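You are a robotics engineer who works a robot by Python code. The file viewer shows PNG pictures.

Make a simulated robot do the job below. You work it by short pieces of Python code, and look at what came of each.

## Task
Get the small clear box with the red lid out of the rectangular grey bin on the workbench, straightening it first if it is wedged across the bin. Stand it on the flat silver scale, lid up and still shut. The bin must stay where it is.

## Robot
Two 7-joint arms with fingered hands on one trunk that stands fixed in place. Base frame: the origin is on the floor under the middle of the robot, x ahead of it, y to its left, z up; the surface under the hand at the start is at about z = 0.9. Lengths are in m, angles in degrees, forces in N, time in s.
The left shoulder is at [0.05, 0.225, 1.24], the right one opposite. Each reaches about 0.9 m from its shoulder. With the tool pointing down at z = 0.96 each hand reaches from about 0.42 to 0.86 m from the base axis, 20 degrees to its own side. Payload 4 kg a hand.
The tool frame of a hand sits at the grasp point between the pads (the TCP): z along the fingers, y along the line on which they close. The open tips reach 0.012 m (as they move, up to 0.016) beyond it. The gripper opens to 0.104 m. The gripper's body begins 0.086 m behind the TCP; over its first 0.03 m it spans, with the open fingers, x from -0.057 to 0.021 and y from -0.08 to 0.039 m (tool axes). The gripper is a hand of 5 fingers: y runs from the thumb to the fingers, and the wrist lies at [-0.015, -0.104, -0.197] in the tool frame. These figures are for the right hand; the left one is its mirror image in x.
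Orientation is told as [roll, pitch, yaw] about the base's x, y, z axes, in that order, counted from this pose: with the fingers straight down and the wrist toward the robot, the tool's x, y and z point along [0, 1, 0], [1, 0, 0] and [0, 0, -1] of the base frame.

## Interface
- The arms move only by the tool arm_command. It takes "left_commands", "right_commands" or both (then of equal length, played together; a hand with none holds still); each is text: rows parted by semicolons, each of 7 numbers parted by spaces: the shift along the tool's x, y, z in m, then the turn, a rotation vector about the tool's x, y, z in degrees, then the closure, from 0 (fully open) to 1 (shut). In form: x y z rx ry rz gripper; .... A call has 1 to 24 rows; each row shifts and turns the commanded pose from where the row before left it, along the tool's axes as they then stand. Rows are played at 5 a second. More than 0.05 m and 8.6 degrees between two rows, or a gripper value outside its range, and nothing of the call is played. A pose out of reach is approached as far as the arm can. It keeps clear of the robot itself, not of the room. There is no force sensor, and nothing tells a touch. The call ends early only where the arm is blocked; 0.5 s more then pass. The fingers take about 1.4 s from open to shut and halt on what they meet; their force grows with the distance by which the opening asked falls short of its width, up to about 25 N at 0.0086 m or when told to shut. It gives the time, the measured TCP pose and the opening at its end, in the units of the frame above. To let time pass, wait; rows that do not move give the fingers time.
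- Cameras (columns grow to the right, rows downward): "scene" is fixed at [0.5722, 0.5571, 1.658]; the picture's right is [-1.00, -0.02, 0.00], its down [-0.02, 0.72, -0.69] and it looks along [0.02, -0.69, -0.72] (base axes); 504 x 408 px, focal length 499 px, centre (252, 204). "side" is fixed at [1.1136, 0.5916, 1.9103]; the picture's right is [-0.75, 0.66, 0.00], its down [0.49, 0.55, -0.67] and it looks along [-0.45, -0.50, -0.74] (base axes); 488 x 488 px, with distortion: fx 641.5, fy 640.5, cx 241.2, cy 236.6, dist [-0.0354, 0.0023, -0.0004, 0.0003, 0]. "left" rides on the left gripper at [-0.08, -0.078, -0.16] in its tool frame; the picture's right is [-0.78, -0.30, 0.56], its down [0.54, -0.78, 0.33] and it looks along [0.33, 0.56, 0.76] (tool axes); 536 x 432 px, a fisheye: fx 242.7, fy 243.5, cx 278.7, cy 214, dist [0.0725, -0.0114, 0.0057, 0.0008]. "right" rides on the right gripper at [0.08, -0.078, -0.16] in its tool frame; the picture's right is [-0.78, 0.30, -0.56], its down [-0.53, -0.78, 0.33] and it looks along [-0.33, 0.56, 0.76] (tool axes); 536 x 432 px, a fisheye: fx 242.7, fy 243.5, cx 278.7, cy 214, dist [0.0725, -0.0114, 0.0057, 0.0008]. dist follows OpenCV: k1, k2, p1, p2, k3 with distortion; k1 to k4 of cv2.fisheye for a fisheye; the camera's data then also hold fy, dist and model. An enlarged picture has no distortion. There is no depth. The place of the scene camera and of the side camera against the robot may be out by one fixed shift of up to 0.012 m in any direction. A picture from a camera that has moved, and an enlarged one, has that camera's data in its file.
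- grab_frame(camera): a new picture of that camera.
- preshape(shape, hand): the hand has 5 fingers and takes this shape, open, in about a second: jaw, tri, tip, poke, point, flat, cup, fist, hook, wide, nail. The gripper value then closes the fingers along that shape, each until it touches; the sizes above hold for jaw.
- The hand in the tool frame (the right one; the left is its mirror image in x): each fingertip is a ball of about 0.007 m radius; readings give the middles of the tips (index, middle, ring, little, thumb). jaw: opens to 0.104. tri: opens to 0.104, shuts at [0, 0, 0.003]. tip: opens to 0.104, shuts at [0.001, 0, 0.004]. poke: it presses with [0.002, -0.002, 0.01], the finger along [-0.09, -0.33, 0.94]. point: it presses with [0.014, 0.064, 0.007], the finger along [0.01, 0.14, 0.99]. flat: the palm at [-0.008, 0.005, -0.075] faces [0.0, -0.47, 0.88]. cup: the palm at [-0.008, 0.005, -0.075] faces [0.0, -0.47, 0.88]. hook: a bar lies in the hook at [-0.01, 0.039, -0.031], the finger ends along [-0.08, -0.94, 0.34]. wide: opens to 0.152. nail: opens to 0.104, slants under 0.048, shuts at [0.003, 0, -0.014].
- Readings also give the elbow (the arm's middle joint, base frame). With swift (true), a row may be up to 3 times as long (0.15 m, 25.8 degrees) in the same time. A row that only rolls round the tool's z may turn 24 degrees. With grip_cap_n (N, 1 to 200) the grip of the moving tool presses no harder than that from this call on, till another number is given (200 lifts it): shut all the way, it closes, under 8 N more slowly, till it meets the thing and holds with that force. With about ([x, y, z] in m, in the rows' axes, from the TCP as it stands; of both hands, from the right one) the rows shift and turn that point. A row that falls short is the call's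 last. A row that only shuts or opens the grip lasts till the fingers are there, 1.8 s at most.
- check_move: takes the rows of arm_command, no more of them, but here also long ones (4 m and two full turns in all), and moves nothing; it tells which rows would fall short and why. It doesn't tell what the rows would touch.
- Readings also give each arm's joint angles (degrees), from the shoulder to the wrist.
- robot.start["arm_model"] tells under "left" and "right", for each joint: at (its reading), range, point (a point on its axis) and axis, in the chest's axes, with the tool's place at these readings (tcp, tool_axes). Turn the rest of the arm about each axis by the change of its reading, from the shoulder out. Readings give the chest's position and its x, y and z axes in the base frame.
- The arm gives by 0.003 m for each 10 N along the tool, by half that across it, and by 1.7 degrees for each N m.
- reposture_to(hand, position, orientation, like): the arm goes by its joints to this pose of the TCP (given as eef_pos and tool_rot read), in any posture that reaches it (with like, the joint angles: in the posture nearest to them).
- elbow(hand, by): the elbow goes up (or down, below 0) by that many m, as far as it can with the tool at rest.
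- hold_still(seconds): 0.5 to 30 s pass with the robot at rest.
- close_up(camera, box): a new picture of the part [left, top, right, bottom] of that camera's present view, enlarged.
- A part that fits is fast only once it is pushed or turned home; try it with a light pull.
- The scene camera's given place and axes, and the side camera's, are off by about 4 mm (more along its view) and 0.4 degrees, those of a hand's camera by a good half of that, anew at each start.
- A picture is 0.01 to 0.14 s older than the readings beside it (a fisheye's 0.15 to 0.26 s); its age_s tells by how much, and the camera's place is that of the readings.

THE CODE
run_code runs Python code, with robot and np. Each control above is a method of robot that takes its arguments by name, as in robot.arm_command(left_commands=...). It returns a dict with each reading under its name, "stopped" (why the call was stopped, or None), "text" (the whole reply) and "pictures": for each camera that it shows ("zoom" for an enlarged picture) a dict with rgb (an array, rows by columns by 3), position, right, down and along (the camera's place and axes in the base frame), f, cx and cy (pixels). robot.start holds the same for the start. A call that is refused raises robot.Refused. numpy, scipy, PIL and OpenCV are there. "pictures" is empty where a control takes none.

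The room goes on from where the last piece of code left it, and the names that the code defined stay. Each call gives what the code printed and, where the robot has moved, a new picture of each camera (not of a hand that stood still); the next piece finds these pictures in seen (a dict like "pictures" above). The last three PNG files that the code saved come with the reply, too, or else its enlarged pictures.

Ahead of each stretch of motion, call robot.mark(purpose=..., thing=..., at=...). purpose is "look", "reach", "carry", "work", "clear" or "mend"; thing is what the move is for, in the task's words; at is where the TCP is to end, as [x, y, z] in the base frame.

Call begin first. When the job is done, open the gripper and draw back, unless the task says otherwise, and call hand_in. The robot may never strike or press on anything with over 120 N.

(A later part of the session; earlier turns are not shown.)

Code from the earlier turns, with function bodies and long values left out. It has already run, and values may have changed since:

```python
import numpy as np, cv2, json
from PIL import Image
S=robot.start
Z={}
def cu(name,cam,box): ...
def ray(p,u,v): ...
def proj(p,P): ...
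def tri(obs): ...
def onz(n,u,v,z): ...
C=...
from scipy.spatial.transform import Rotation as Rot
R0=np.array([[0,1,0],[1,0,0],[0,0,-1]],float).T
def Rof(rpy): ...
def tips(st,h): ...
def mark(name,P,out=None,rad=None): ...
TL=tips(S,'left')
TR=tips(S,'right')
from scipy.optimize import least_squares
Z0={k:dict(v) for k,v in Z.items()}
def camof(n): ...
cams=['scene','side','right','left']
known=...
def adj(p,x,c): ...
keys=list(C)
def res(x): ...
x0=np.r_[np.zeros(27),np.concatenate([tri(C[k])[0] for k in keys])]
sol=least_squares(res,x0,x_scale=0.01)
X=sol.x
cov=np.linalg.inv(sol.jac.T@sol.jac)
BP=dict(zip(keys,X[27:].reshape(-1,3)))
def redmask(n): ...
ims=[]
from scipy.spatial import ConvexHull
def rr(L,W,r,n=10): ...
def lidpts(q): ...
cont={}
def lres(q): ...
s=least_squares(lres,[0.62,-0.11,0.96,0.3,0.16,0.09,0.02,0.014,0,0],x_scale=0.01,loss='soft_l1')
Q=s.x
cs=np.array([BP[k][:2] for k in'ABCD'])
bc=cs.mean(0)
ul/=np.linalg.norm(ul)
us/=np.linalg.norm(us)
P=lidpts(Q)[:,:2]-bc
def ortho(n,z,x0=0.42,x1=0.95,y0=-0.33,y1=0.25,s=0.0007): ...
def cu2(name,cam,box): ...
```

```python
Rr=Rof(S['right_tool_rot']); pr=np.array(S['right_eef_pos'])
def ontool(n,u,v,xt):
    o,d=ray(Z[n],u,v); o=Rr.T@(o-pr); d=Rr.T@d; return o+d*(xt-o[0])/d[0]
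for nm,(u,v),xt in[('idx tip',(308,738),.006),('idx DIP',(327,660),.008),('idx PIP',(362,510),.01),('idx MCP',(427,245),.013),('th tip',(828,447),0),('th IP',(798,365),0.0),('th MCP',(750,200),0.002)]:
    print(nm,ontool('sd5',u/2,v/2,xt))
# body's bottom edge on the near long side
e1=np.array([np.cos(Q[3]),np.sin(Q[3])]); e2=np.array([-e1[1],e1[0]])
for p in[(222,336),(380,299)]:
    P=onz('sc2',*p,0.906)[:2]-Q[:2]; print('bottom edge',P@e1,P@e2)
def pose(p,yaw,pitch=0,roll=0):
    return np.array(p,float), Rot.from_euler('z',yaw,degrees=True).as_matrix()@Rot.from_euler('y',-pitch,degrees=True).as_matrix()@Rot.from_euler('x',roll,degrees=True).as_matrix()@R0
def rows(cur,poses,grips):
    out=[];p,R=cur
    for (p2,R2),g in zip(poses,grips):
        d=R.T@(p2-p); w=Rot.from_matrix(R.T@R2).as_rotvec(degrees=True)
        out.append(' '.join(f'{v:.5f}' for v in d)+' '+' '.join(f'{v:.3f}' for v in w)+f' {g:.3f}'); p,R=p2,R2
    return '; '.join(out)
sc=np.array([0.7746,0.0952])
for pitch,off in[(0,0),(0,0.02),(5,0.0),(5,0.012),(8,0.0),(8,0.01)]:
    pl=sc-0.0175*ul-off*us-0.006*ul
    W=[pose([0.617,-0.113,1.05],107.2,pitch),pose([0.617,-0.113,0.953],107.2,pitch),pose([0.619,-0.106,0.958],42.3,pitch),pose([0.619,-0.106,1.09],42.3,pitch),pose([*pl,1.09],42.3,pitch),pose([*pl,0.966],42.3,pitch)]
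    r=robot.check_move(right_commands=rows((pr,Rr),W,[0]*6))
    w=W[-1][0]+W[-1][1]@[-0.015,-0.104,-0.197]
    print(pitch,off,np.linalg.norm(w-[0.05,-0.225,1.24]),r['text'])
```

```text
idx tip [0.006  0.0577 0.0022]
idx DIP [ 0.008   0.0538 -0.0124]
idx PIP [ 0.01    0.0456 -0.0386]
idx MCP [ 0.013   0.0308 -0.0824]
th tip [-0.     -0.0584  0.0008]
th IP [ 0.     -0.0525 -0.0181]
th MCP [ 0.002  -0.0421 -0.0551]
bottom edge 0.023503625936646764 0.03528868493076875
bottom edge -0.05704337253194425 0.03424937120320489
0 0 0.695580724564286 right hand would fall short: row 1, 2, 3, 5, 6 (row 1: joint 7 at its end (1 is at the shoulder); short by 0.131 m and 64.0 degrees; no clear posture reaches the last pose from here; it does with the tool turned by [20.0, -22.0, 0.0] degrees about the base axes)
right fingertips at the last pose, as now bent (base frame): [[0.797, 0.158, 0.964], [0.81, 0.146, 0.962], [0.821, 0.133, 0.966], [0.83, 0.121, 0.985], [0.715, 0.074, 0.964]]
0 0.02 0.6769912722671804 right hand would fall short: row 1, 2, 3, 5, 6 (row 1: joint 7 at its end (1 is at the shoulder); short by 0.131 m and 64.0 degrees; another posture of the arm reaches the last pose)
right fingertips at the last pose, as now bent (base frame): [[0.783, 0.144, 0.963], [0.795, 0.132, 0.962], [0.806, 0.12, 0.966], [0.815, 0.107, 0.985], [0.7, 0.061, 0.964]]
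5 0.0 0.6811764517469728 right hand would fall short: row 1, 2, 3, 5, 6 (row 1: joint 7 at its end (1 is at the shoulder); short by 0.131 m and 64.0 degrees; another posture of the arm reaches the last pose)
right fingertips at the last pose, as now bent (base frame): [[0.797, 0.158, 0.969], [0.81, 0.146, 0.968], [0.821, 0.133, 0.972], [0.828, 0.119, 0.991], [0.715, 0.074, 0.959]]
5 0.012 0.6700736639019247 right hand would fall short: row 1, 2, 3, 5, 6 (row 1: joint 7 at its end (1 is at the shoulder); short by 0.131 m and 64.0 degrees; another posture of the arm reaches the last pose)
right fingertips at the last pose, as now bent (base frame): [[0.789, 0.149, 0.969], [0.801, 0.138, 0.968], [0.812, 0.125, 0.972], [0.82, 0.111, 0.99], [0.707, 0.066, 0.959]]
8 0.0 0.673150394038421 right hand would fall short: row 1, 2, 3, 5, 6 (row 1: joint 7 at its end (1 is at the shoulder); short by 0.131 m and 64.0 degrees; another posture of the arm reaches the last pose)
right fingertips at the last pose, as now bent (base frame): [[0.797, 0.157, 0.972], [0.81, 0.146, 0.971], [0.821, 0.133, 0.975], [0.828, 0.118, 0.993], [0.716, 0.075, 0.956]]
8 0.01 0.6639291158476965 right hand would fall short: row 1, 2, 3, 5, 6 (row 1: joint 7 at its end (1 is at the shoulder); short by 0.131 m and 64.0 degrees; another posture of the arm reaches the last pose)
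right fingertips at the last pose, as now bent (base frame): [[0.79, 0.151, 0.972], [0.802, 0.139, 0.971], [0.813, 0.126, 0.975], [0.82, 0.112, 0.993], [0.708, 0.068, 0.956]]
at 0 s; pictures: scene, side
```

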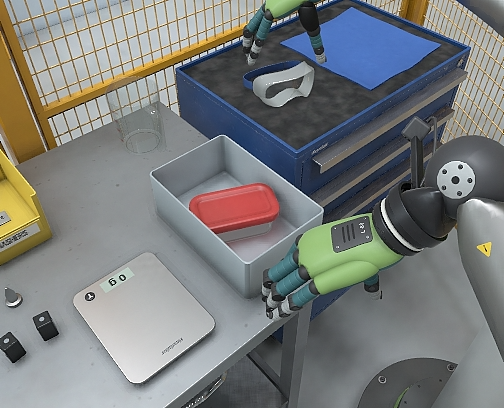

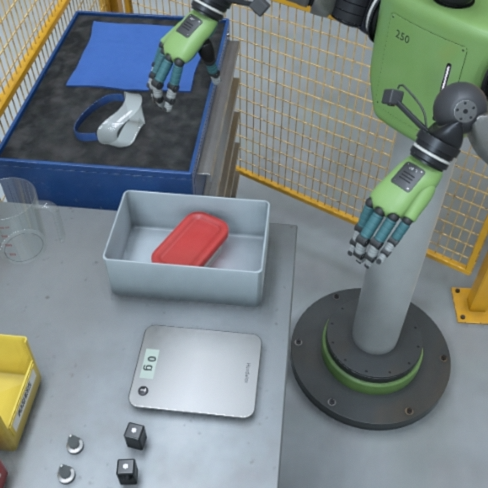

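```python
AM=S['arm_model']; chest=np.array(S['chest position'])
def fk(h,q,pts=False):
    m=AM[h]; R=np.eye(3); t=np.zeros(3); J=[]
    for i in range(7):
        a=np.array(m['axis'][i]); a/=np.linalg.norm(a); p=np.array(m['point'][i])
        J.append(R@p+t+chest)
        Ri=Rot.from_rotvec(a*np.radians(q[i]-m['at'][i])).as_matrix()
        t=t+R@(p-Ri@p); R=R@Ri
    P=R@np.array(m['tcp'])+t+chest; Rt=R@np.array(m['tool_axes']).T
    return (P,Rt,np.array(J)) if pts else (P,Rt)
def iks(h,P,n=40,seed=0):
    rg=np.array(AM[h]['range']); rng=np.random.default_rng(seed); out=[]
    for k in range(n):
        q0=rng.uniform(rg[:,0],rg[:,1])
        def f(q):
            p,R=fk(h,q); return np.r_[(p-P[0])*5,Rot.from_matrix(R.T@P[1]).as_rotvec()]
        s=least_squares(f,q0,bounds=(rg[:,0]+1,rg[:,1]-1),max_nfev=40)
        if s.cost<1e-6: out.append(np.r_[s.x,fk(h,s.x,True)[2][3]])
    return np.array(sorted(out,key=lambda r:(r[5]>0,r[9])))
np.set_printoptions(precision=2,suppress=True,linewidth=150)
for h,P,nm in[('right',pose([0.617,-0.113,0.965],107.2),'R107'),('right',pose([0.619,-0.106,0.965],42.3),'R42'),('left',pose([0.617,-0.113,0.965],-72.8),'L-73'),('left',pose([0.617,-0.113,0.965],-105),'L-105')]:
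    print(nm); print(iks(h,P,24))
np.set_printoptions(precision=4)
```

```text
R107
Traceback (most recent call last):
  File "code10", line 23, in <module>
    print(nm); print(iks(h,P,24))
                     ~~~^^^^^^^^
  File "code10", line 18, in iks
    s=least_squares(f,q0,bounds=(rg[:,0]+1,rg[:,1]-1),max_nfev=40)
ValueError: Initial guess is outside of provided bounds
at 0 s; pictures: none, as the robot has not moved
```

```python
def iks(h,P,n=40,seed=0):
    rg=np.array(AM[h]['range']); rng=np.random.default_rng(seed); out=[]
    for k in range(n):
        q0=rng.uniform(rg[:,0]+2,rg[:,1]-2)
        def f(q):
            p,R=fk(h,q); return np.r_[(p-P[0])*5,Rot.from_matrix(R.T@P[1]).as_rotvec()]
        s=least_squares(f,q0,bounds=(rg[:,0]+1,rg[:,1]-1),max_nfev=60)
        if s.cost<1e-6: out.append(np.r_[s.x,fk(h,s.x,True)[2][3]])
    return np.array(sorted(out,key=lambda r:(r[5]>0,r[9])))
np.set_printoptions(precision=2,suppress=True,linewidth=150)
for h,P,nm in[('right',pose([0.617,-0.113,0.965],107.2),'R107'),('right',pose([0.619,-0.106,0.965],42.3),'R42'),('left',pose([0.617,-0.113,0.965],-72.8),'L-73'),('left',pose([0.617,-0.113,0.965],-105),'L-105')]:
    print(nm); print(iks(h,P,24))
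np.set_printoptions(precision=4)
```

```text
R107
[[  55.86    3.98  -11.36   56.56   52.41 -112.42  -84.07    0.35   -0.25    1.06]
 [  66.8    20.91  -53.51   56.56   92.95  -92.18  -77.65    0.36   -0.34    1.12]
 [  87.63   25.34 -100.8    56.57  -47.55   72.94   94.28    0.37   -0.36    1.22]
 [ 103.88  -19.57  141.72   56.59   77.49   86.91   44.7     0.38   -0.12    1.31]
 [ 104.24   15.6  -142.93   56.58   -4.95   64.26   75.58    0.38   -0.31    1.31]
 [ 104.73  -18.5   144.58   56.59   74.93   85.53   45.04    0.38   -0.13    1.31]]
R42
[[  39.44    7.95  -15.06   89.86   33.37  -91.12  -19.18    0.29   -0.27    0.98]
 [  41.73   14.45  -22.8    89.84   40.18  -86.77  -13.37    0.29   -0.31    1.  ]
 [  39.67  -20.35   15.95   89.86    1.08 -100.18  -47.9     0.28   -0.11    1.  ]
 [  49.03   25.86  -39.53   89.87   52.18  -76.59   -3.52    0.3    -0.37    1.04]
 [  49.67   26.61  -40.84   89.95   52.92  -75.75   -2.84    0.3    -0.37    1.05]
 [  67.42   37.07  -69.91   89.87   67.54  -58.95    7.47    0.32   -0.42    1.14]
 [ 115.75   22.74 -145.67   89.88  119.93  -12.6     2.44    0.35   -0.35    1.37]
 [  44.24   19.42  -29.39   89.86 -134.68   82.8   170.94    0.29   -0.33    1.01]
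 [  97.62   36.15 -114.41   89.87  -93.07   33.96 -164.81    0.34   -0.42    1.27]
 [ 102.83   33.83 -122.55   89.87  -88.3    28.83 -164.69    0.34   -0.41    1.3 ]]
L-73
[[  61.28   -0.23  -49.7    62.15   61.22  -73.27  -28.14    0.36    0.21    1.08]
 [  86.11    7.11  -97.83   62.14  105.04  -46.09  -24.38    0.4     0.25    1.21]
 [  86.6     7.02  -98.76   62.11  -73.95   45.59  155.38    0.4     0.25    1.22]
 [ 108.54   -7.02 -145.74   62.12    2.65   28.73  118.03    0.38    0.17    1.34]]
L-105
[[  65.84  -14.34  -26.12   35.93   54.46  -91.29  -73.79    0.36    0.13    1.12]
 [  79.79   -4.16  -81.17   35.86  -68.82   73.3   108.45    0.39    0.18    1.18]
 [  90.36   -5.63 -114.79   35.87  -31.71   64.63  100.75    0.4     0.17    1.23]]
at 0 s; pictures: none, as the robot has not moved
```

```python
def cur(st,h='left'): return np.array(st[h+'_eef_pos']),Rof(st[h+'_tool_rot'])
def tcp_for(c,yaw,z,dx=0.004):
    R=pose([0,0,0],yaw)[1]; return pose(np.r_[c,z]-dx*R[:,0],yaw)
c0=Q[:2].copy()
for yw,s in[(-128,0.035),(-133,0.04),(-137.7,0.045)]:
    c1=bc-s*ul; cp=sc-0.015*ul
    W=[tcp_for(c0,-72.8,1.04),tcp_for(c0,-72.8,0.965),tcp_for(c0,-85,0.968),tcp_for(c1,yw,0.972),tcp_for(c1,yw,1.10),tcp_for(cp,-47.7,1.10),tcp_for(cp,-47.7,0.978),tcp_for(cp,-47.7,1.10)]
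    r=robot.check_move(left_commands=rows(cur(S),W,[0]*len(W)))
    print(yw,s,[round(float(np.linalg.norm(w[0]+w[1]@[0.015,-0.104,-0.197]-[0.05,0.225,1.24])),3) for w in W],r['text'])
```

```text
-128 0.035 [0.601, 0.606, 0.626, 0.669, 0.667, 0.656, 0.657, 0.656] every row is in reach
left fingertips at the last pose, as now bent (base frame): [[0.797, 0.057, 1.097], [0.81, 0.067, 1.096], [0.824, 0.078, 1.1], [0.833, 0.09, 1.119], [0.723, 0.147, 1.098]]
-133 0.04 [0.601, 0.606, 0.626, 0.673, 0.671, 0.656, 0.657, 0.656] every row is in reach
left fingertips at the last pose, as now bent (base frame): [[0.797, 0.057, 1.097], [0.81, 0.067, 1.096], [0.824, 0.078, 1.1], [0.833, 0.09, 1.119], [0.723, 0.147, 1.098]]
-137.7 0.045 [0.601, 0.606, 0.626, 0.675, 0.674, 0.656, 0.657, 0.656] every row is in reach
left fingertips at the last pose, as now bent (base frame): [[0.797, 0.057, 1.097], [0.81, 0.067, 1.096], [0.824, 0.078, 1.1], [0.833, 0.09, 1.119], [0.723, 0.147, 1.098]]
at 0 s; pictures: scene, side
```

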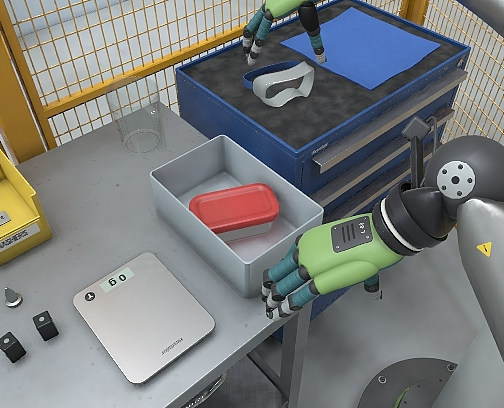

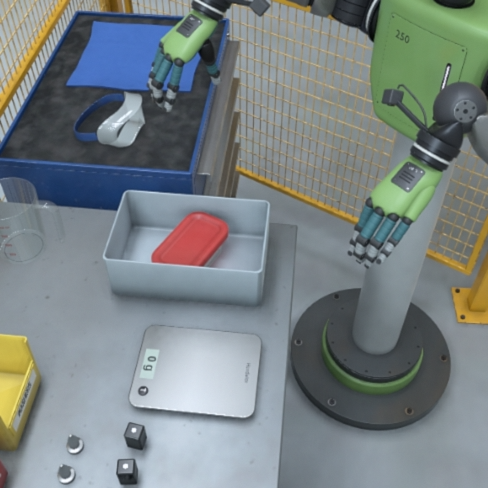

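```python
def bez(P,t):
    P=[np.array(p,float) for p in P]
    while len(P)>1: P=[a*(1-t)+b*t for a,b in zip(P[:-1],P[1:])]
    return P[0]
def ease(t): return 0.35*t+0.65*(3*t*t-2*t**3)
G=tcp_for(c0,-72.8,0.965)
robot.mark(purpose='reach',thing='small clear box with the red lid',at=G[0].round(4).tolist())
st=robot.preshape(shape='wide',hand='left'); print(st['text'])
p0,Rc=cur(st); p3=np.r_[G[0][:2],1.022]
N=14; W=[];gs=[]
for i in range(1,N+1):
    t=ease(i/N); W.append(pose(bez([p0,[0.55,0.09,1.17],[p3[0],p3[1]+0.01,1.12],p3],t),-72.8*ease(min(1,i/(N-1))))); gs.append(0.22*min(1,i/8))
cmd=rows((p0,Rc),W,gs)
print(robot.check_move(left_commands=cmd)['text'])
st=robot.arm_command(left_commands=cmd); print(st['text']); CMD=W[-1]
```

```text
t: 0.9
left_eef_pos: [0.4973, 0.2289, 1.1797]
left_tool_rot: [-0.1, 0.0, 0.0]
left_opening: 0.1495
left_shape: wide
left_fingertips: [[-0.0063, 0.0818, -0.0128], [0.011, 0.082, -0.0119], [0.0276, 0.0805, -0.0144], [0.0451, 0.0753, -0.0336], [0.0003, -0.0836, -0.0134]]
left_joint angles: [77.9, 53.7, -49.0, 120.9, 66.0, -101.8, 54.5]
left_elbow: [0.2685, 0.4976, 1.207]
right_eef_pos: [0.5324, -0.1973, 1.2368]
right_tool_rot: [0.0, 0.0, -0.2]
right_opening: 0.1034
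right_shape: jaw
right_fingertips: [[0.006, 0.0579, 0.0033], [-0.0112, 0.0584, 0.0039], [-0.0278, 0.0584, -0.0004], [-0.043, 0.0568, -0.0193], [-0.0003, -0.0585, 0.0023]]
right_joint angles: [108.7, 50.2, -79.3, 109.4, -102.1, 90.5, -121.9]
right_elbow: [0.2732, -0.481, 1.3194]
chest position: [-0.0004, -0.001, 1.2409]
chest axes: [[1.0, 0.0, 0.0], [0.0, 1.0, 0.0], [0.0, 0.0, 1.0]]
every row is in reach
left fingertips at the last pose, as now bent (base frame): [[0.639, -0.192, 1.035], [0.656, -0.187, 1.034], [0.671, -0.181, 1.036], [0.686, -0.171, 1.056], [0.597, -0.033, 1.036]]
t: 4.1
left_eef_pos: [0.622, -0.1116, 1.022]
left_tool_rot: [0.0, 0.1, -72.9]
left_opening: 0.1177
left_shape: wide
left_fingertips: [[-0.0065, 0.0659, -0.0013], [0.0105, 0.0662, 0.0003], [0.0273, 0.0668, -0.005], [0.0429, 0.0643, -0.0241], [-0.0005, -0.0665, -0.0016]]
left_joint angles: [72.7, 3.8, -61.3, 62.8, 75.1, -70.6, -22.8]
left_elbow: [0.3865, 0.2289, 1.1457]
right_eef_pos: [0.5325, -0.1971, 1.2368]
right_tool_rot: [0.0, 0.0, -0.2]
right_opening: 0.1034
right_shape: jaw
right_fingertips: [[0.006, 0.0579, 0.0033], [-0.0112, 0.0584, 0.0039], [-0.0278, 0.0584, -0.0004], [-0.043, 0.0568, -0.0193], [-0.0003, -0.0585, 0.0023]]
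right_joint angles: [108.7, 50.2, -79.3, 109.4, -102.1, 90.6, -121.9]
right_elbow: [0.2732, -0.481, 1.3194]
left joints allow a turn about the tool's z of: [40.0, -120.0]
chest position: [-0.0003, -0.001, 1.2409]
chest axes: [[1.0, 0.0, -0.0001], [0.0, 1.0, 0.0], [0.0001, 0.0, 1.0]]
at 4 s; pictures: scene, left, side
```

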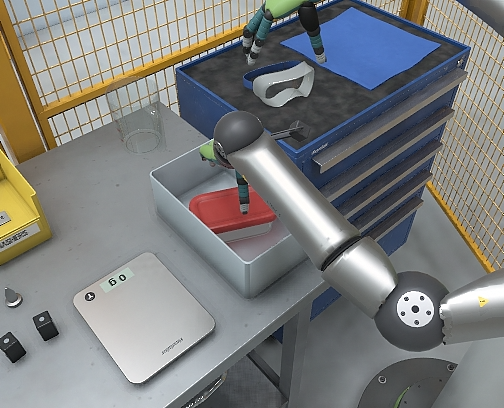

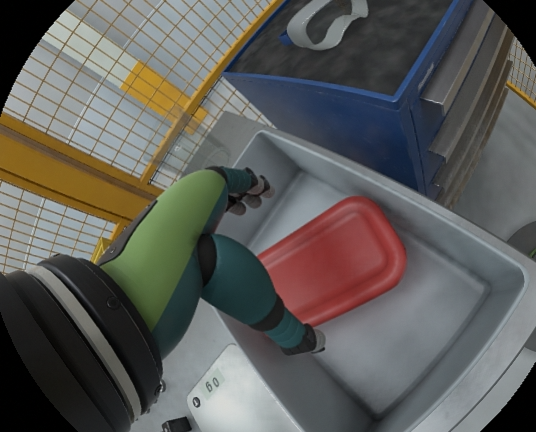

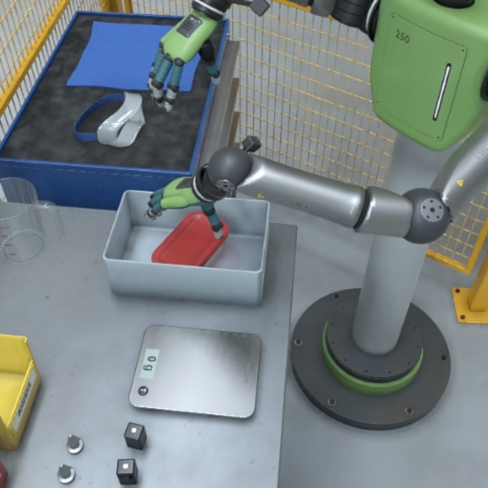

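```python
def adjh(p,cam,st):
    # carry the start's correction of a hand camera along with the tool
    i=cams.index(cam); Rs=Rof(S[cam+'_tool_rot']); Rn=Rof(st[cam+'_tool_rot']); M=Rn@Rs.T
    x=X.copy(); x[6*i:6*i+3]=M@X[6*i:6*i+3]; x[6*i+3:6*i+6]=M@X[6*i+3:6*i+6]
    return adj(p,x,cam)
def shot(name,cam,box,st,q=None,k=1.8,extra=None):
    p=robot.close_up(camera=cam,box=box)['pictures']['zoom']; Z0[name]=p
    Z[name]=adjh(p,cam,st) if cam in('left','right') else adj(p,X,cam)
    im=cv2.resize(p['rgb'],None,fx=k,fy=k,interpolation=cv2.INTER_CUBIC)
    if q is not None:
        uv=proj(Z[name],lidpts(q)); h=ConvexHull(uv).vertices
        cv2.polylines(im,[np.round(uv[h]*k).astype(np.int32)],True,(255,255,0),1)
    if extra is not None:
        for u,v in proj(Z[name],extra): cv2.circle(im,(int(u*k),int(v*k)),3,(0,255,255),1)
    Image.fromarray(im).save(name+'.png')
T=tips(st,'left')
shot('l2','left',[220,150,430,360],st,Q,extra=T)
shot('r5','right',[70,130,280,310],st,Q,extra=T)
shot('sd6','side',[130,160,250,280],st,Q,extra=T)
```

```text
at 4 s; pictures: l2.png, r5.png, sd6.png
```

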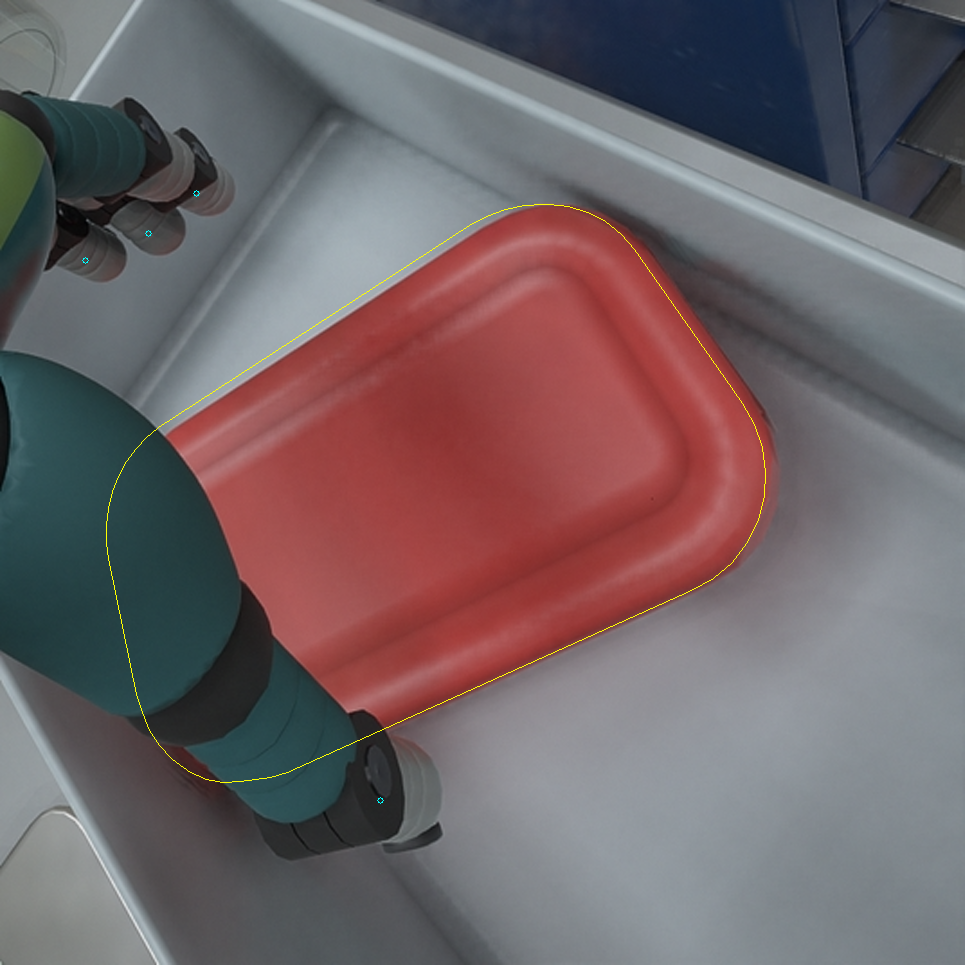

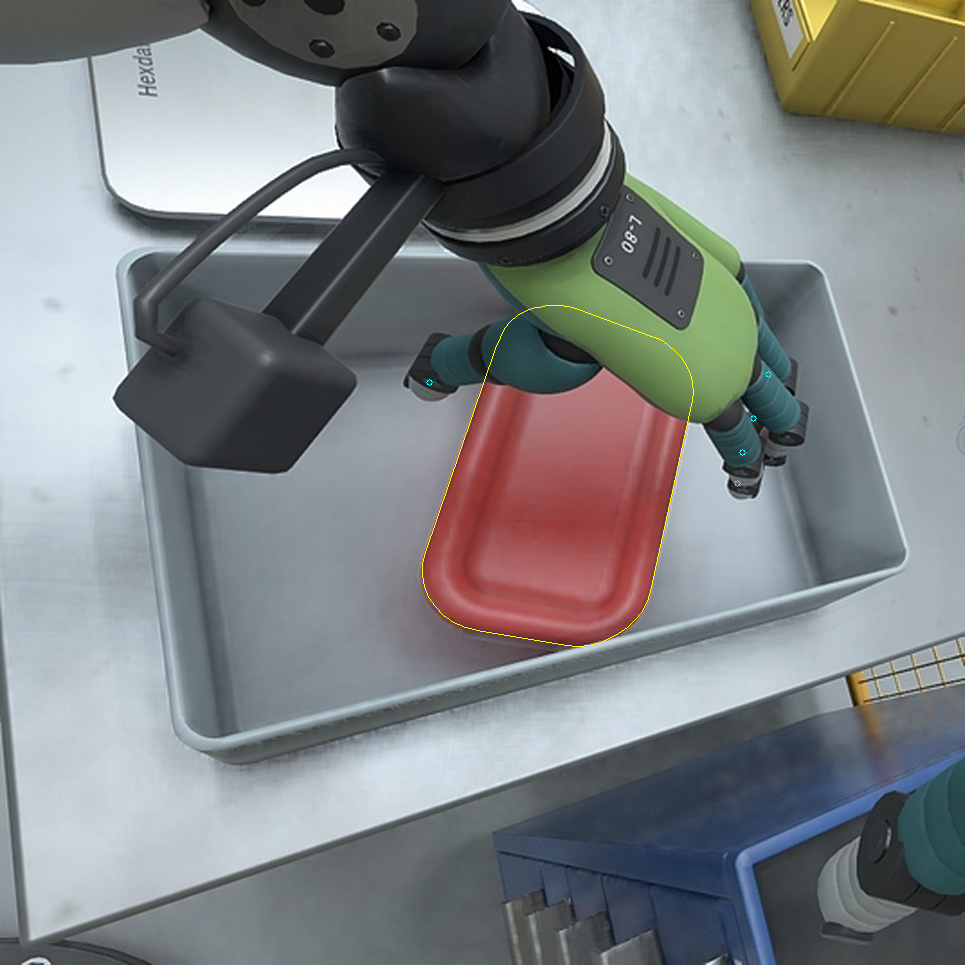

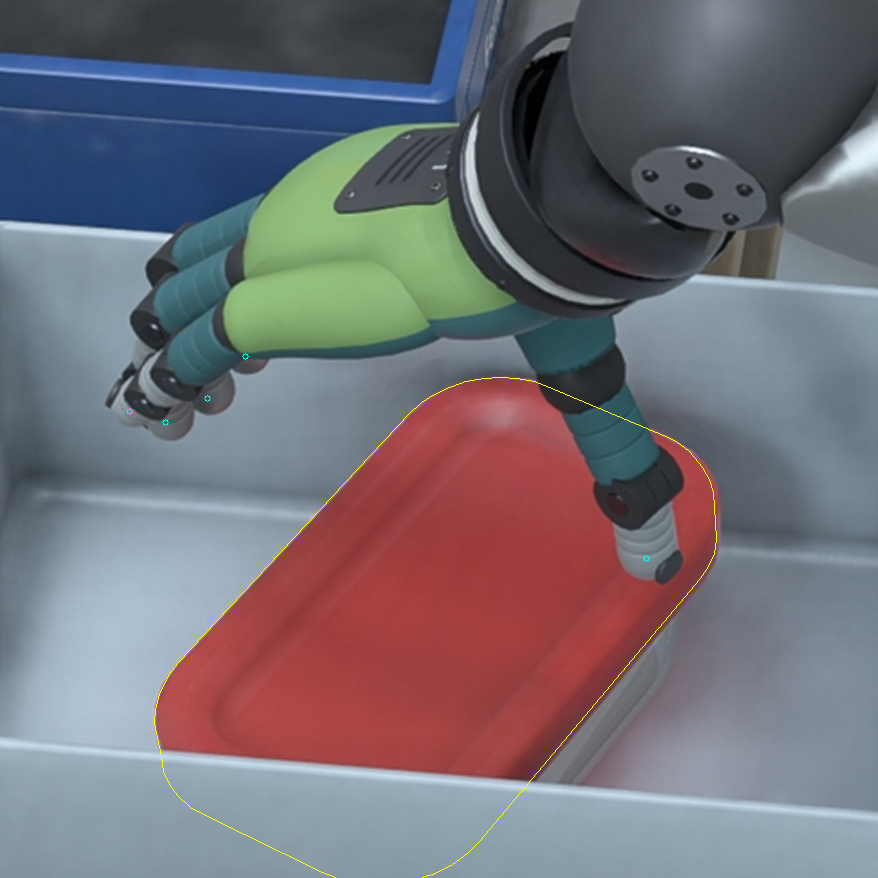

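```python
c=redmask('l2'); c=c[(c[:,0]>225)|((c[:,0]>110)&(c[:,1]<238))]
cont['l2']=c[::4]
def lres2(v):
    q=np.r_[v[:8],0,0]; P=lidpts(q); r=[]
    for n,c in cont.items():
        e=ConvexHull(proj(Z[n],P)+(v[8:10] if n=='l2' else 0)).equations
        d=(c@e[:,:2].T+e[:,2]).max(1)+0.5
        r+=list(d/{'sc2':2.5,'sd3':3,'r2':2,'l1':1,'l2':2}[n])
    return np.r_[r,(v[8:10]-[5,0])/1.0]
s=least_squares(lres2,np.r_[Q[:8],5,0],x_scale=[.01]*8+[10,10],loss='soft_l1'); print(s.x,np.degrees(s.x[3]),np.std(s.fun))
Q2=np.r_[s.x[:8],0,0]
pc,Rc=cur(st)
def ontool2(n,u,v,xt):
    o,d=ray(Z[n],u/1.8,v/1.8); o=Rc.T@(o-pc); d=Rc.T@d; return o+d*(xt-o[0])/d[0]
print('thumb',ontool2('l2',400,797,0),ontool2('l2',335,795,0))
print('thumb tri',Rc.T@(tri([('l2',335/1.8,795/1.8),('sd6',638/1.8,490/1.8),('r5',432/1.8,362/1.8)])[0]-pc))
print('index',[ontool2('l2',u,v,x) for u,v,x in[(209,190,-.0065),(190,160,-.008),(135,135,-.01)]])
```

```text
[ 0.6243 -0.111   0.9724  0.3022  0.1687  0.097   0.0302  0.0156  5.6442 -0.1392] 17.314567988718142 0.7035839186732349
thumb [ 0.     -0.0666  0.0064] [ 0.     -0.0643 -0.0148]
thumb tri [-0.0029 -0.0651 -0.0237]
index [array([-0.0065,  0.0711,  0.0061]), array([-0.008 ,  0.0759, -0.0016]), array([-0.01  ,  0.0659, -0.0282])]
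at 4 s; pictures: none, as the robot has not moved
```

```python
c0=Q2[:2].copy(); y0=np.degrees(Q2[3])-90
G=tcp_for(c0,y0,0.964)
p0=cur(st)[0]
W=[pose([*(G[0][:2]),z],y0) for z in(1.005,0.984,0.970,0.964)]+[G,G]
st=robot.arm_command(left_commands=rows(CMD,W,[0.22]*5+[1.0]),grip_cap_n=15); CMD=G
print(st['text'])
T=tips(st,'left'); print(T)
shot('l3','left',[190,120,430,380],st,Q2,extra=T)
shot('r6','right',[70,130,280,310],st,Q2,extra=T)
shot('sc6','scene',[170,150,300,260],st,Q2,extra=T)
```

```text
t: 6.4
left_eef_pos: [0.6188, -0.1117, 0.9647]
left_tool_rot: [0.0, 0.1, -72.8]
left_opening: 0.1035
left_shape: wide
left_fingertips: [[-0.0067, 0.0597, 0.0022], [0.011, 0.052, 0.0043], [0.0269, 0.052, 0.0005], [0.0432, 0.0557, -0.0192], [0.0001, -0.0616, 0.001]]
left_joint angles: [68.2, 4.1, -63.9, 61.7, 73.9, -65.4, -25.0]
left_elbow: [0.3802, 0.2323, 1.1189]
right_eef_pos: [0.5324, -0.1972, 1.2368]
right_tool_rot: [0.0, 0.0, -0.2]
right_opening: 0.1034
right_shape: jaw
right_fingertips: [[0.006, 0.0579, 0.0033], [-0.0112, 0.0584, 0.0039], [-0.0278, 0.0584, -0.0004], [-0.043, 0.0568, -0.0193], [-0.0003, -0.0585, 0.0023]]
right_joint angles: [108.7, 50.2, -79.3, 109.4, -102.1, 90.6, -121.9]
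right_elbow: [0.2732, -0.481, 1.3194]
left joints allow a turn about the tool's z of: [40.0, -120.0]
chest position: [-0.0004, -0.001, 1.2409]
chest axes: [[1.0, 0.0, 0.0], [0.0, 1.0, 0.0], [0.0, 0.0, 1.0]]
[[ 0.6301 -0.1707  0.9624]
 [ 0.6447 -0.1581  0.9603]
 [ 0.6599 -0.1534  0.9641]
 [ 0.6765 -0.1522  0.9838]
 [ 0.6007 -0.0528  0.9638]]
at 7 s; pictures: scene, left, side, l3.png, r6.png, sc6.png
```

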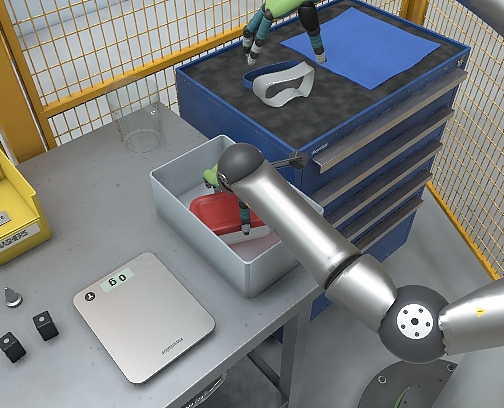

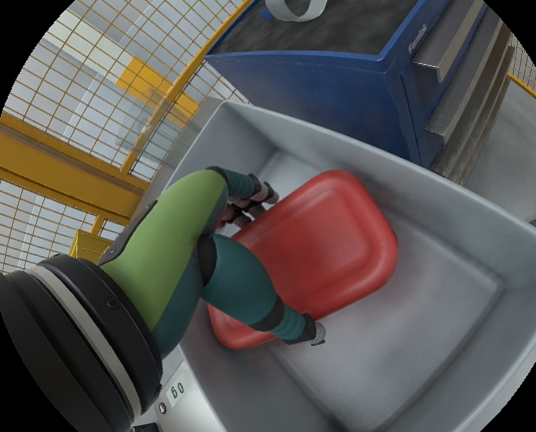

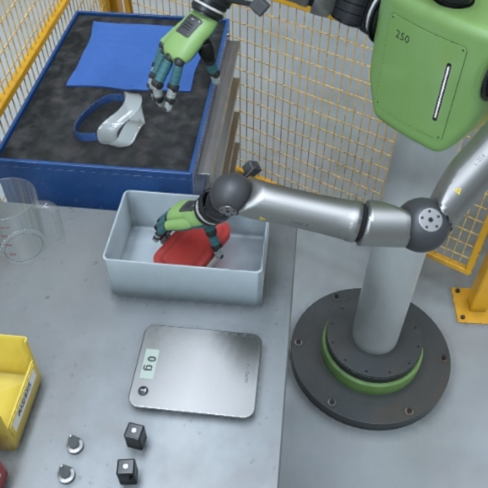

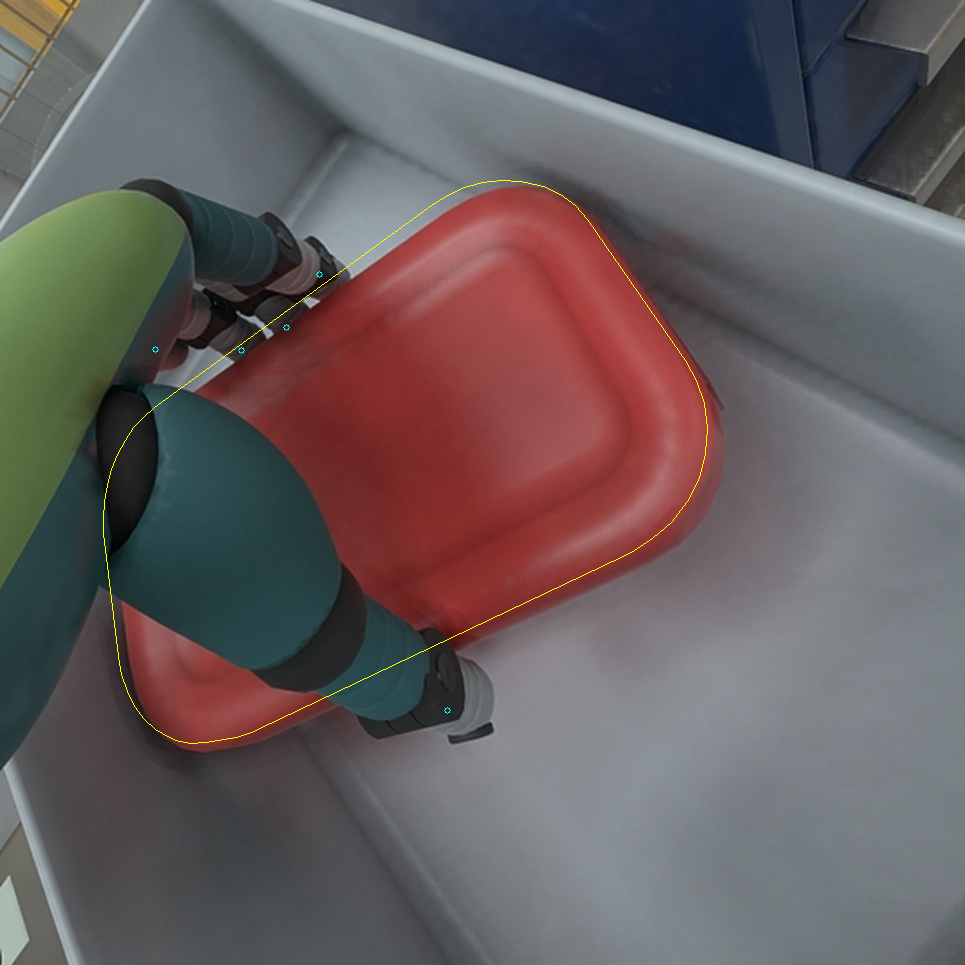

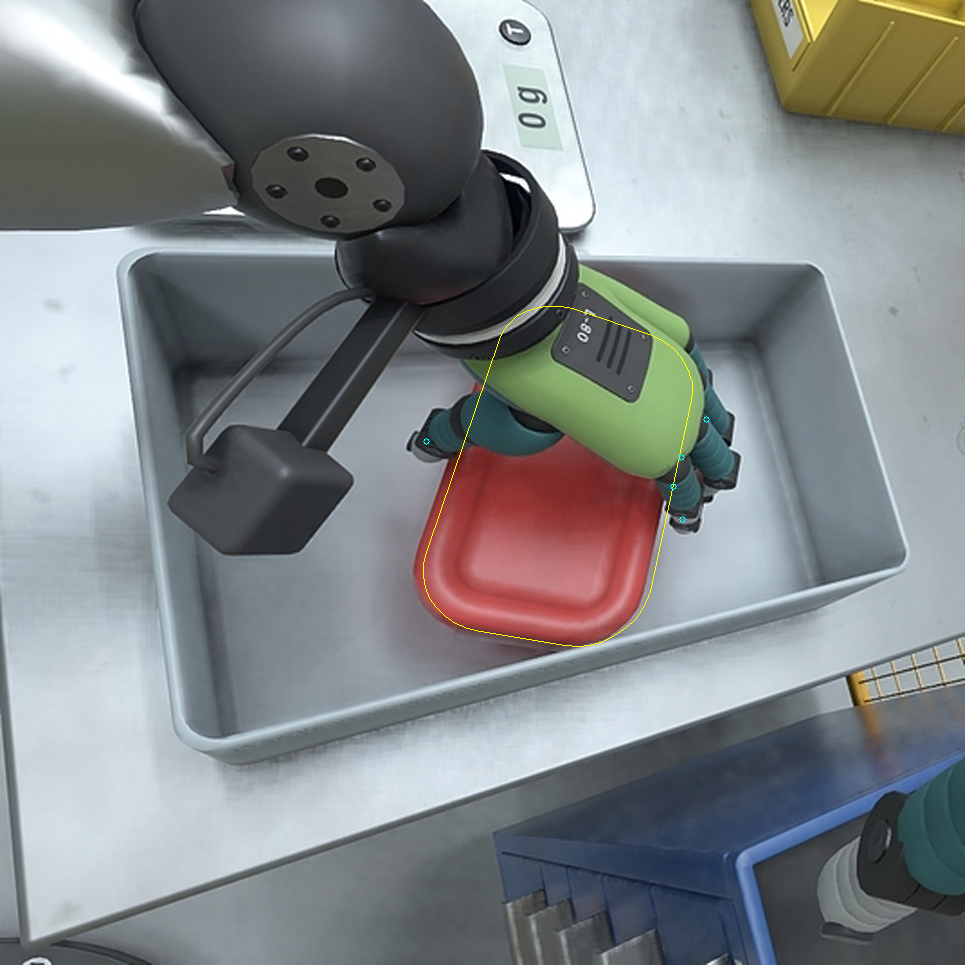

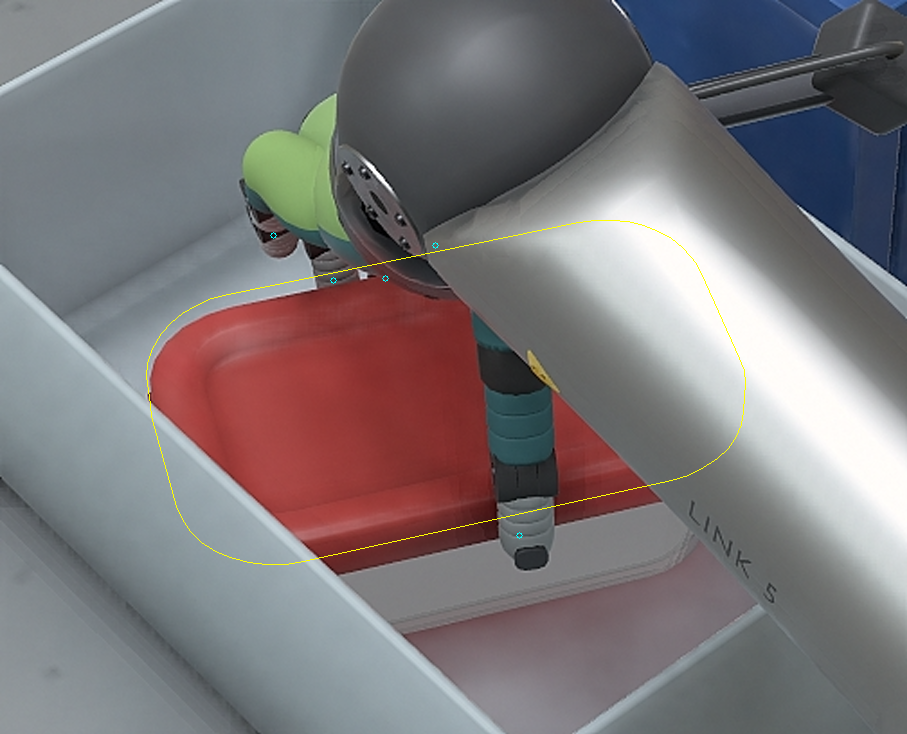

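```python
def edgepts(n):
    im=Z[n]['rgb'].astype(int); m=((im[...,0]-im[...,1]>45)&(im[...,0]-im[...,2]>40)).astype(np.uint8)
    m=cv2.morphologyEx(m,cv2.MORPH_OPEN,np.ones((3,3),np.uint8))
    cs,_=cv2.findContours(m,cv2.RETR_EXTERNAL,cv2.CHAIN_APPROX_NONE)
    return np.vstack([c[:,0,:] for c in cs if cv2.contourArea(c)>400]).astype(float)[::3]
def fitpose(names,q0,thr=(16,9,5,4)):
    q=q0.copy(); E={n:edgepts(n) for n in names}
    def dist(q,n,c):
        off=np.array([5.6,0])*Z[n]['f']/Z['l2']['f'] if camof(n)=='left' else 0
        e=ConvexHull(proj(Z[n],lidpts(q))+off).equations
        return (c@e[:,:2].T+e[:,2]).max(1)+0.5
    def mk(v): r=q0.copy(); r[:4]=v[:4]; r[8:]=v[4:]; return r
    v=np.r_[q[:4],q[8:]]
    for t in thr:
        sel={n:c[np.abs(dist(mk(v),n,c))<t] for n,c in E.items()}
        s=least_squares(lambda v:np.r_[np.concatenate([dist(mk(v),n,c)/1.5 for n,c in sel.items()]),v[4:]/0.02],v,x_scale=0.01,loss='cauchy'); v=s.x
    print('fit',v[:3],np.degrees(v[3:]),np.std(s.fun),{n:len(c) for n,c in sel.items()})
    return mk(v)
Q3=fitpose(['l3','r6','sc6'],Q2)
pc,Rc=cur(st); print('in tool',Rc.T@(Q3[:3]-pc))
P=lidpts(Q3)[:,:2]-bc; print('short',(P@us).min(),(P@us).max(),'centre',(Q3[:2]-bc)@ul,(Q3[:2]-bc)@us)
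r=robot.grab_frame(camera='left'); print(r['text'])
```

```text
fit [ 0.6239 -0.1094  0.9726] [16.5342  2.9251  1.7465] 0.7924000127806892 {'l3': 234, 'r6': 91, 'sc6': 75}
in tool [ 0.0056 -0.0007 -0.0079]
short -0.08507469731700612 0.08868435264781183 centre -0.0005672944974895257 0.0018570981877450913
taken
at 7 s; pictures: none, as the robot has not moved
```

```python
def overlay(names,q,out):
    ims=[]
    for n in names:
        im=Z[n]['rgb'].copy(); off=np.array([5.6,0])*Z[n]['f']/Z['l2']['f'] if camof(n)=='left' else 0
        uv=proj(Z[n],lidpts(q))+off; h=ConvexHull(uv).vertices
        cv2.polylines(im,[np.round(uv[h]).astype(np.int32)],True,(255,255,0),1)
        ims.append(cv2.copyMakeBorder(im,0,536-im.shape[0],0,536-im.shape[1],cv2.BORDER_CONSTANT))
    while len(ims)%2: ims.append(np.zeros_like(ims[0]))
    Image.fromarray(np.vstack([np.hstack(ims[i:i+2]) for i in range(0,len(ims),2)])).save(out)
shot('sd7','side',[140,190,245,295],st)
g=Q2.copy(); g[:3]+=-0.0045*Rc[:,1]
Q3=fitpose(['l3','r6','sc6','sd7'],g,thr=(7,5,4))
print('in tool',Rc.T@(Q3[:3]-pc))
P=lidpts(Q3)[:,:2]-bc; print('short',(P@us).min(),(P@us).max(),'centre',(Q3[:2]-bc)@ul,(Q3[:2]-bc)@us)
overlay(['l3','r6','sc6','sd7'],Q3,'ov.png')
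```

```text
fit [ 0.6235 -0.1081  0.9724] [17.9631  1.3803  1.1498] 0.9257743274510214 {'l3': 204, 'r6': 90, 'sc6': 79, 'sd7': 80}
in tool [ 0.0055 -0.0021 -0.0077]
short -0.08477544670108217 0.08933811123043575 centre -0.0018076362244060368 0.002363653015031656
at 7 s; pictures: sd7.png, ov.png
```

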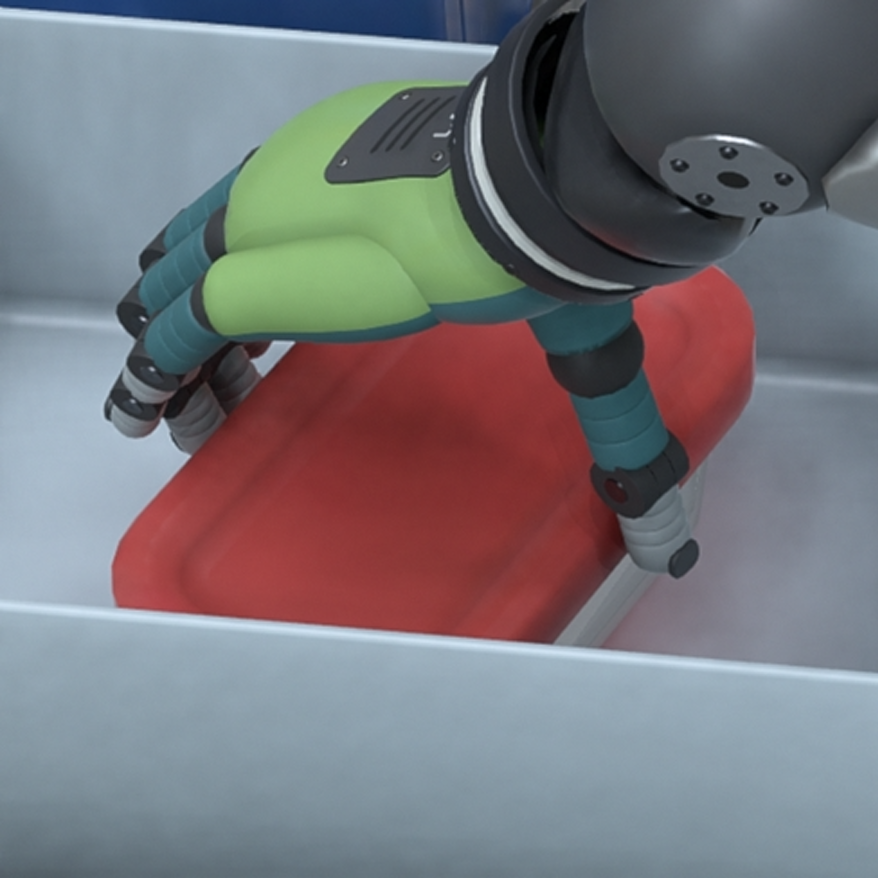

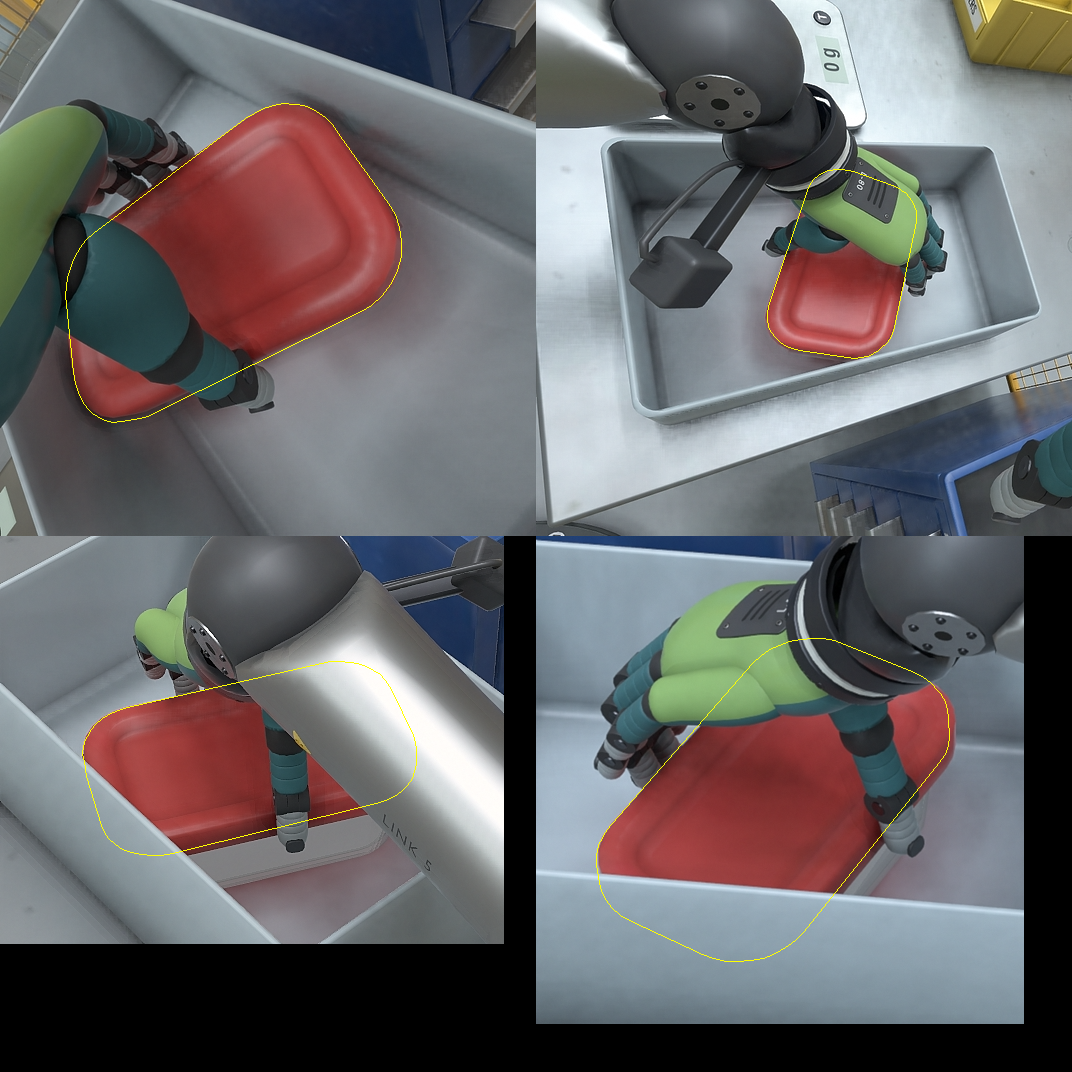

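```python
OFF=np.array([0.0055,-0.0035,0])
def hold(c,yaw,z):
    R=pose([0,0,0],yaw)[1]; return pose(np.r_[c,z]-R@OFF,yaw)
cN=(CMD[0]+CMD[1]@OFF)[:2]; print(cN,(cN-bc)@ul,(cN-bc)@us)
YE=-135.0; cE=bc-0.042*ul+0.0005*us
robot.mark(purpose='work',thing='small clear box with the red lid (straighten it in the bin)',at=hold(cE,YE,0.972)[0].round(4).tolist())
cM=bc-0.007*ul+0.0008*us
W=[hold(cN+(cM-cN)*t,y0-a,z) for t,a,z in[(0.2,2,0.9655),(0.45,6,0.9675),(0.75,12,0.969),(1,18,0.970)]]
st=robot.arm_command(left_commands=rows(CMD,W,[1]*4)); CMD=W[-1]
print(st['text'].split('right_eef')[0],st['stopped'])
RIM=np.array([BP[k] for k in'ABCD'])
def boxq(st,dyaw=0):
    p,R=cur(st); q=Q2.copy(); q[:3]=p+R@[0.0055,-0.0035,-0.0077]; q[3]=np.radians(st['left_tool_rot'][2]+90+dyaw); return q
shot('l4','left',[190,120,430,380],st,boxq(st),extra=tips(st,'left'))
shot('r7','right',[70,130,280,310],st,boxq(st),extra=RIM)
```

```text
[ 0.6247 -0.1072] -0.0016399608504565795 0.0038504809164986876
t: 7.9
left_eef_pos: [0.6136, -0.1086, 0.97]
left_tool_rot: [0.0, 0.1, -90.7]
left_opening: 0.098
left_shape: wide
left_fingertips: [[-0.0064, 0.0523, 0.0051], [0.0111, 0.0498, 0.0042], [0.0281, 0.0499, -0.0001], [0.0417, 0.0451, -0.0133], [-0.0016, -0.0583, 0.0021]]
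left_joint angles: [70.0, 0.7, -61.0, 52.6, 83.6, -73.3, -48.6]
left_elbow: [0.3814, 0.2117, 1.1297]
 None
at 8 s; pictures: scene, left, side, l4.png, r7.png
```

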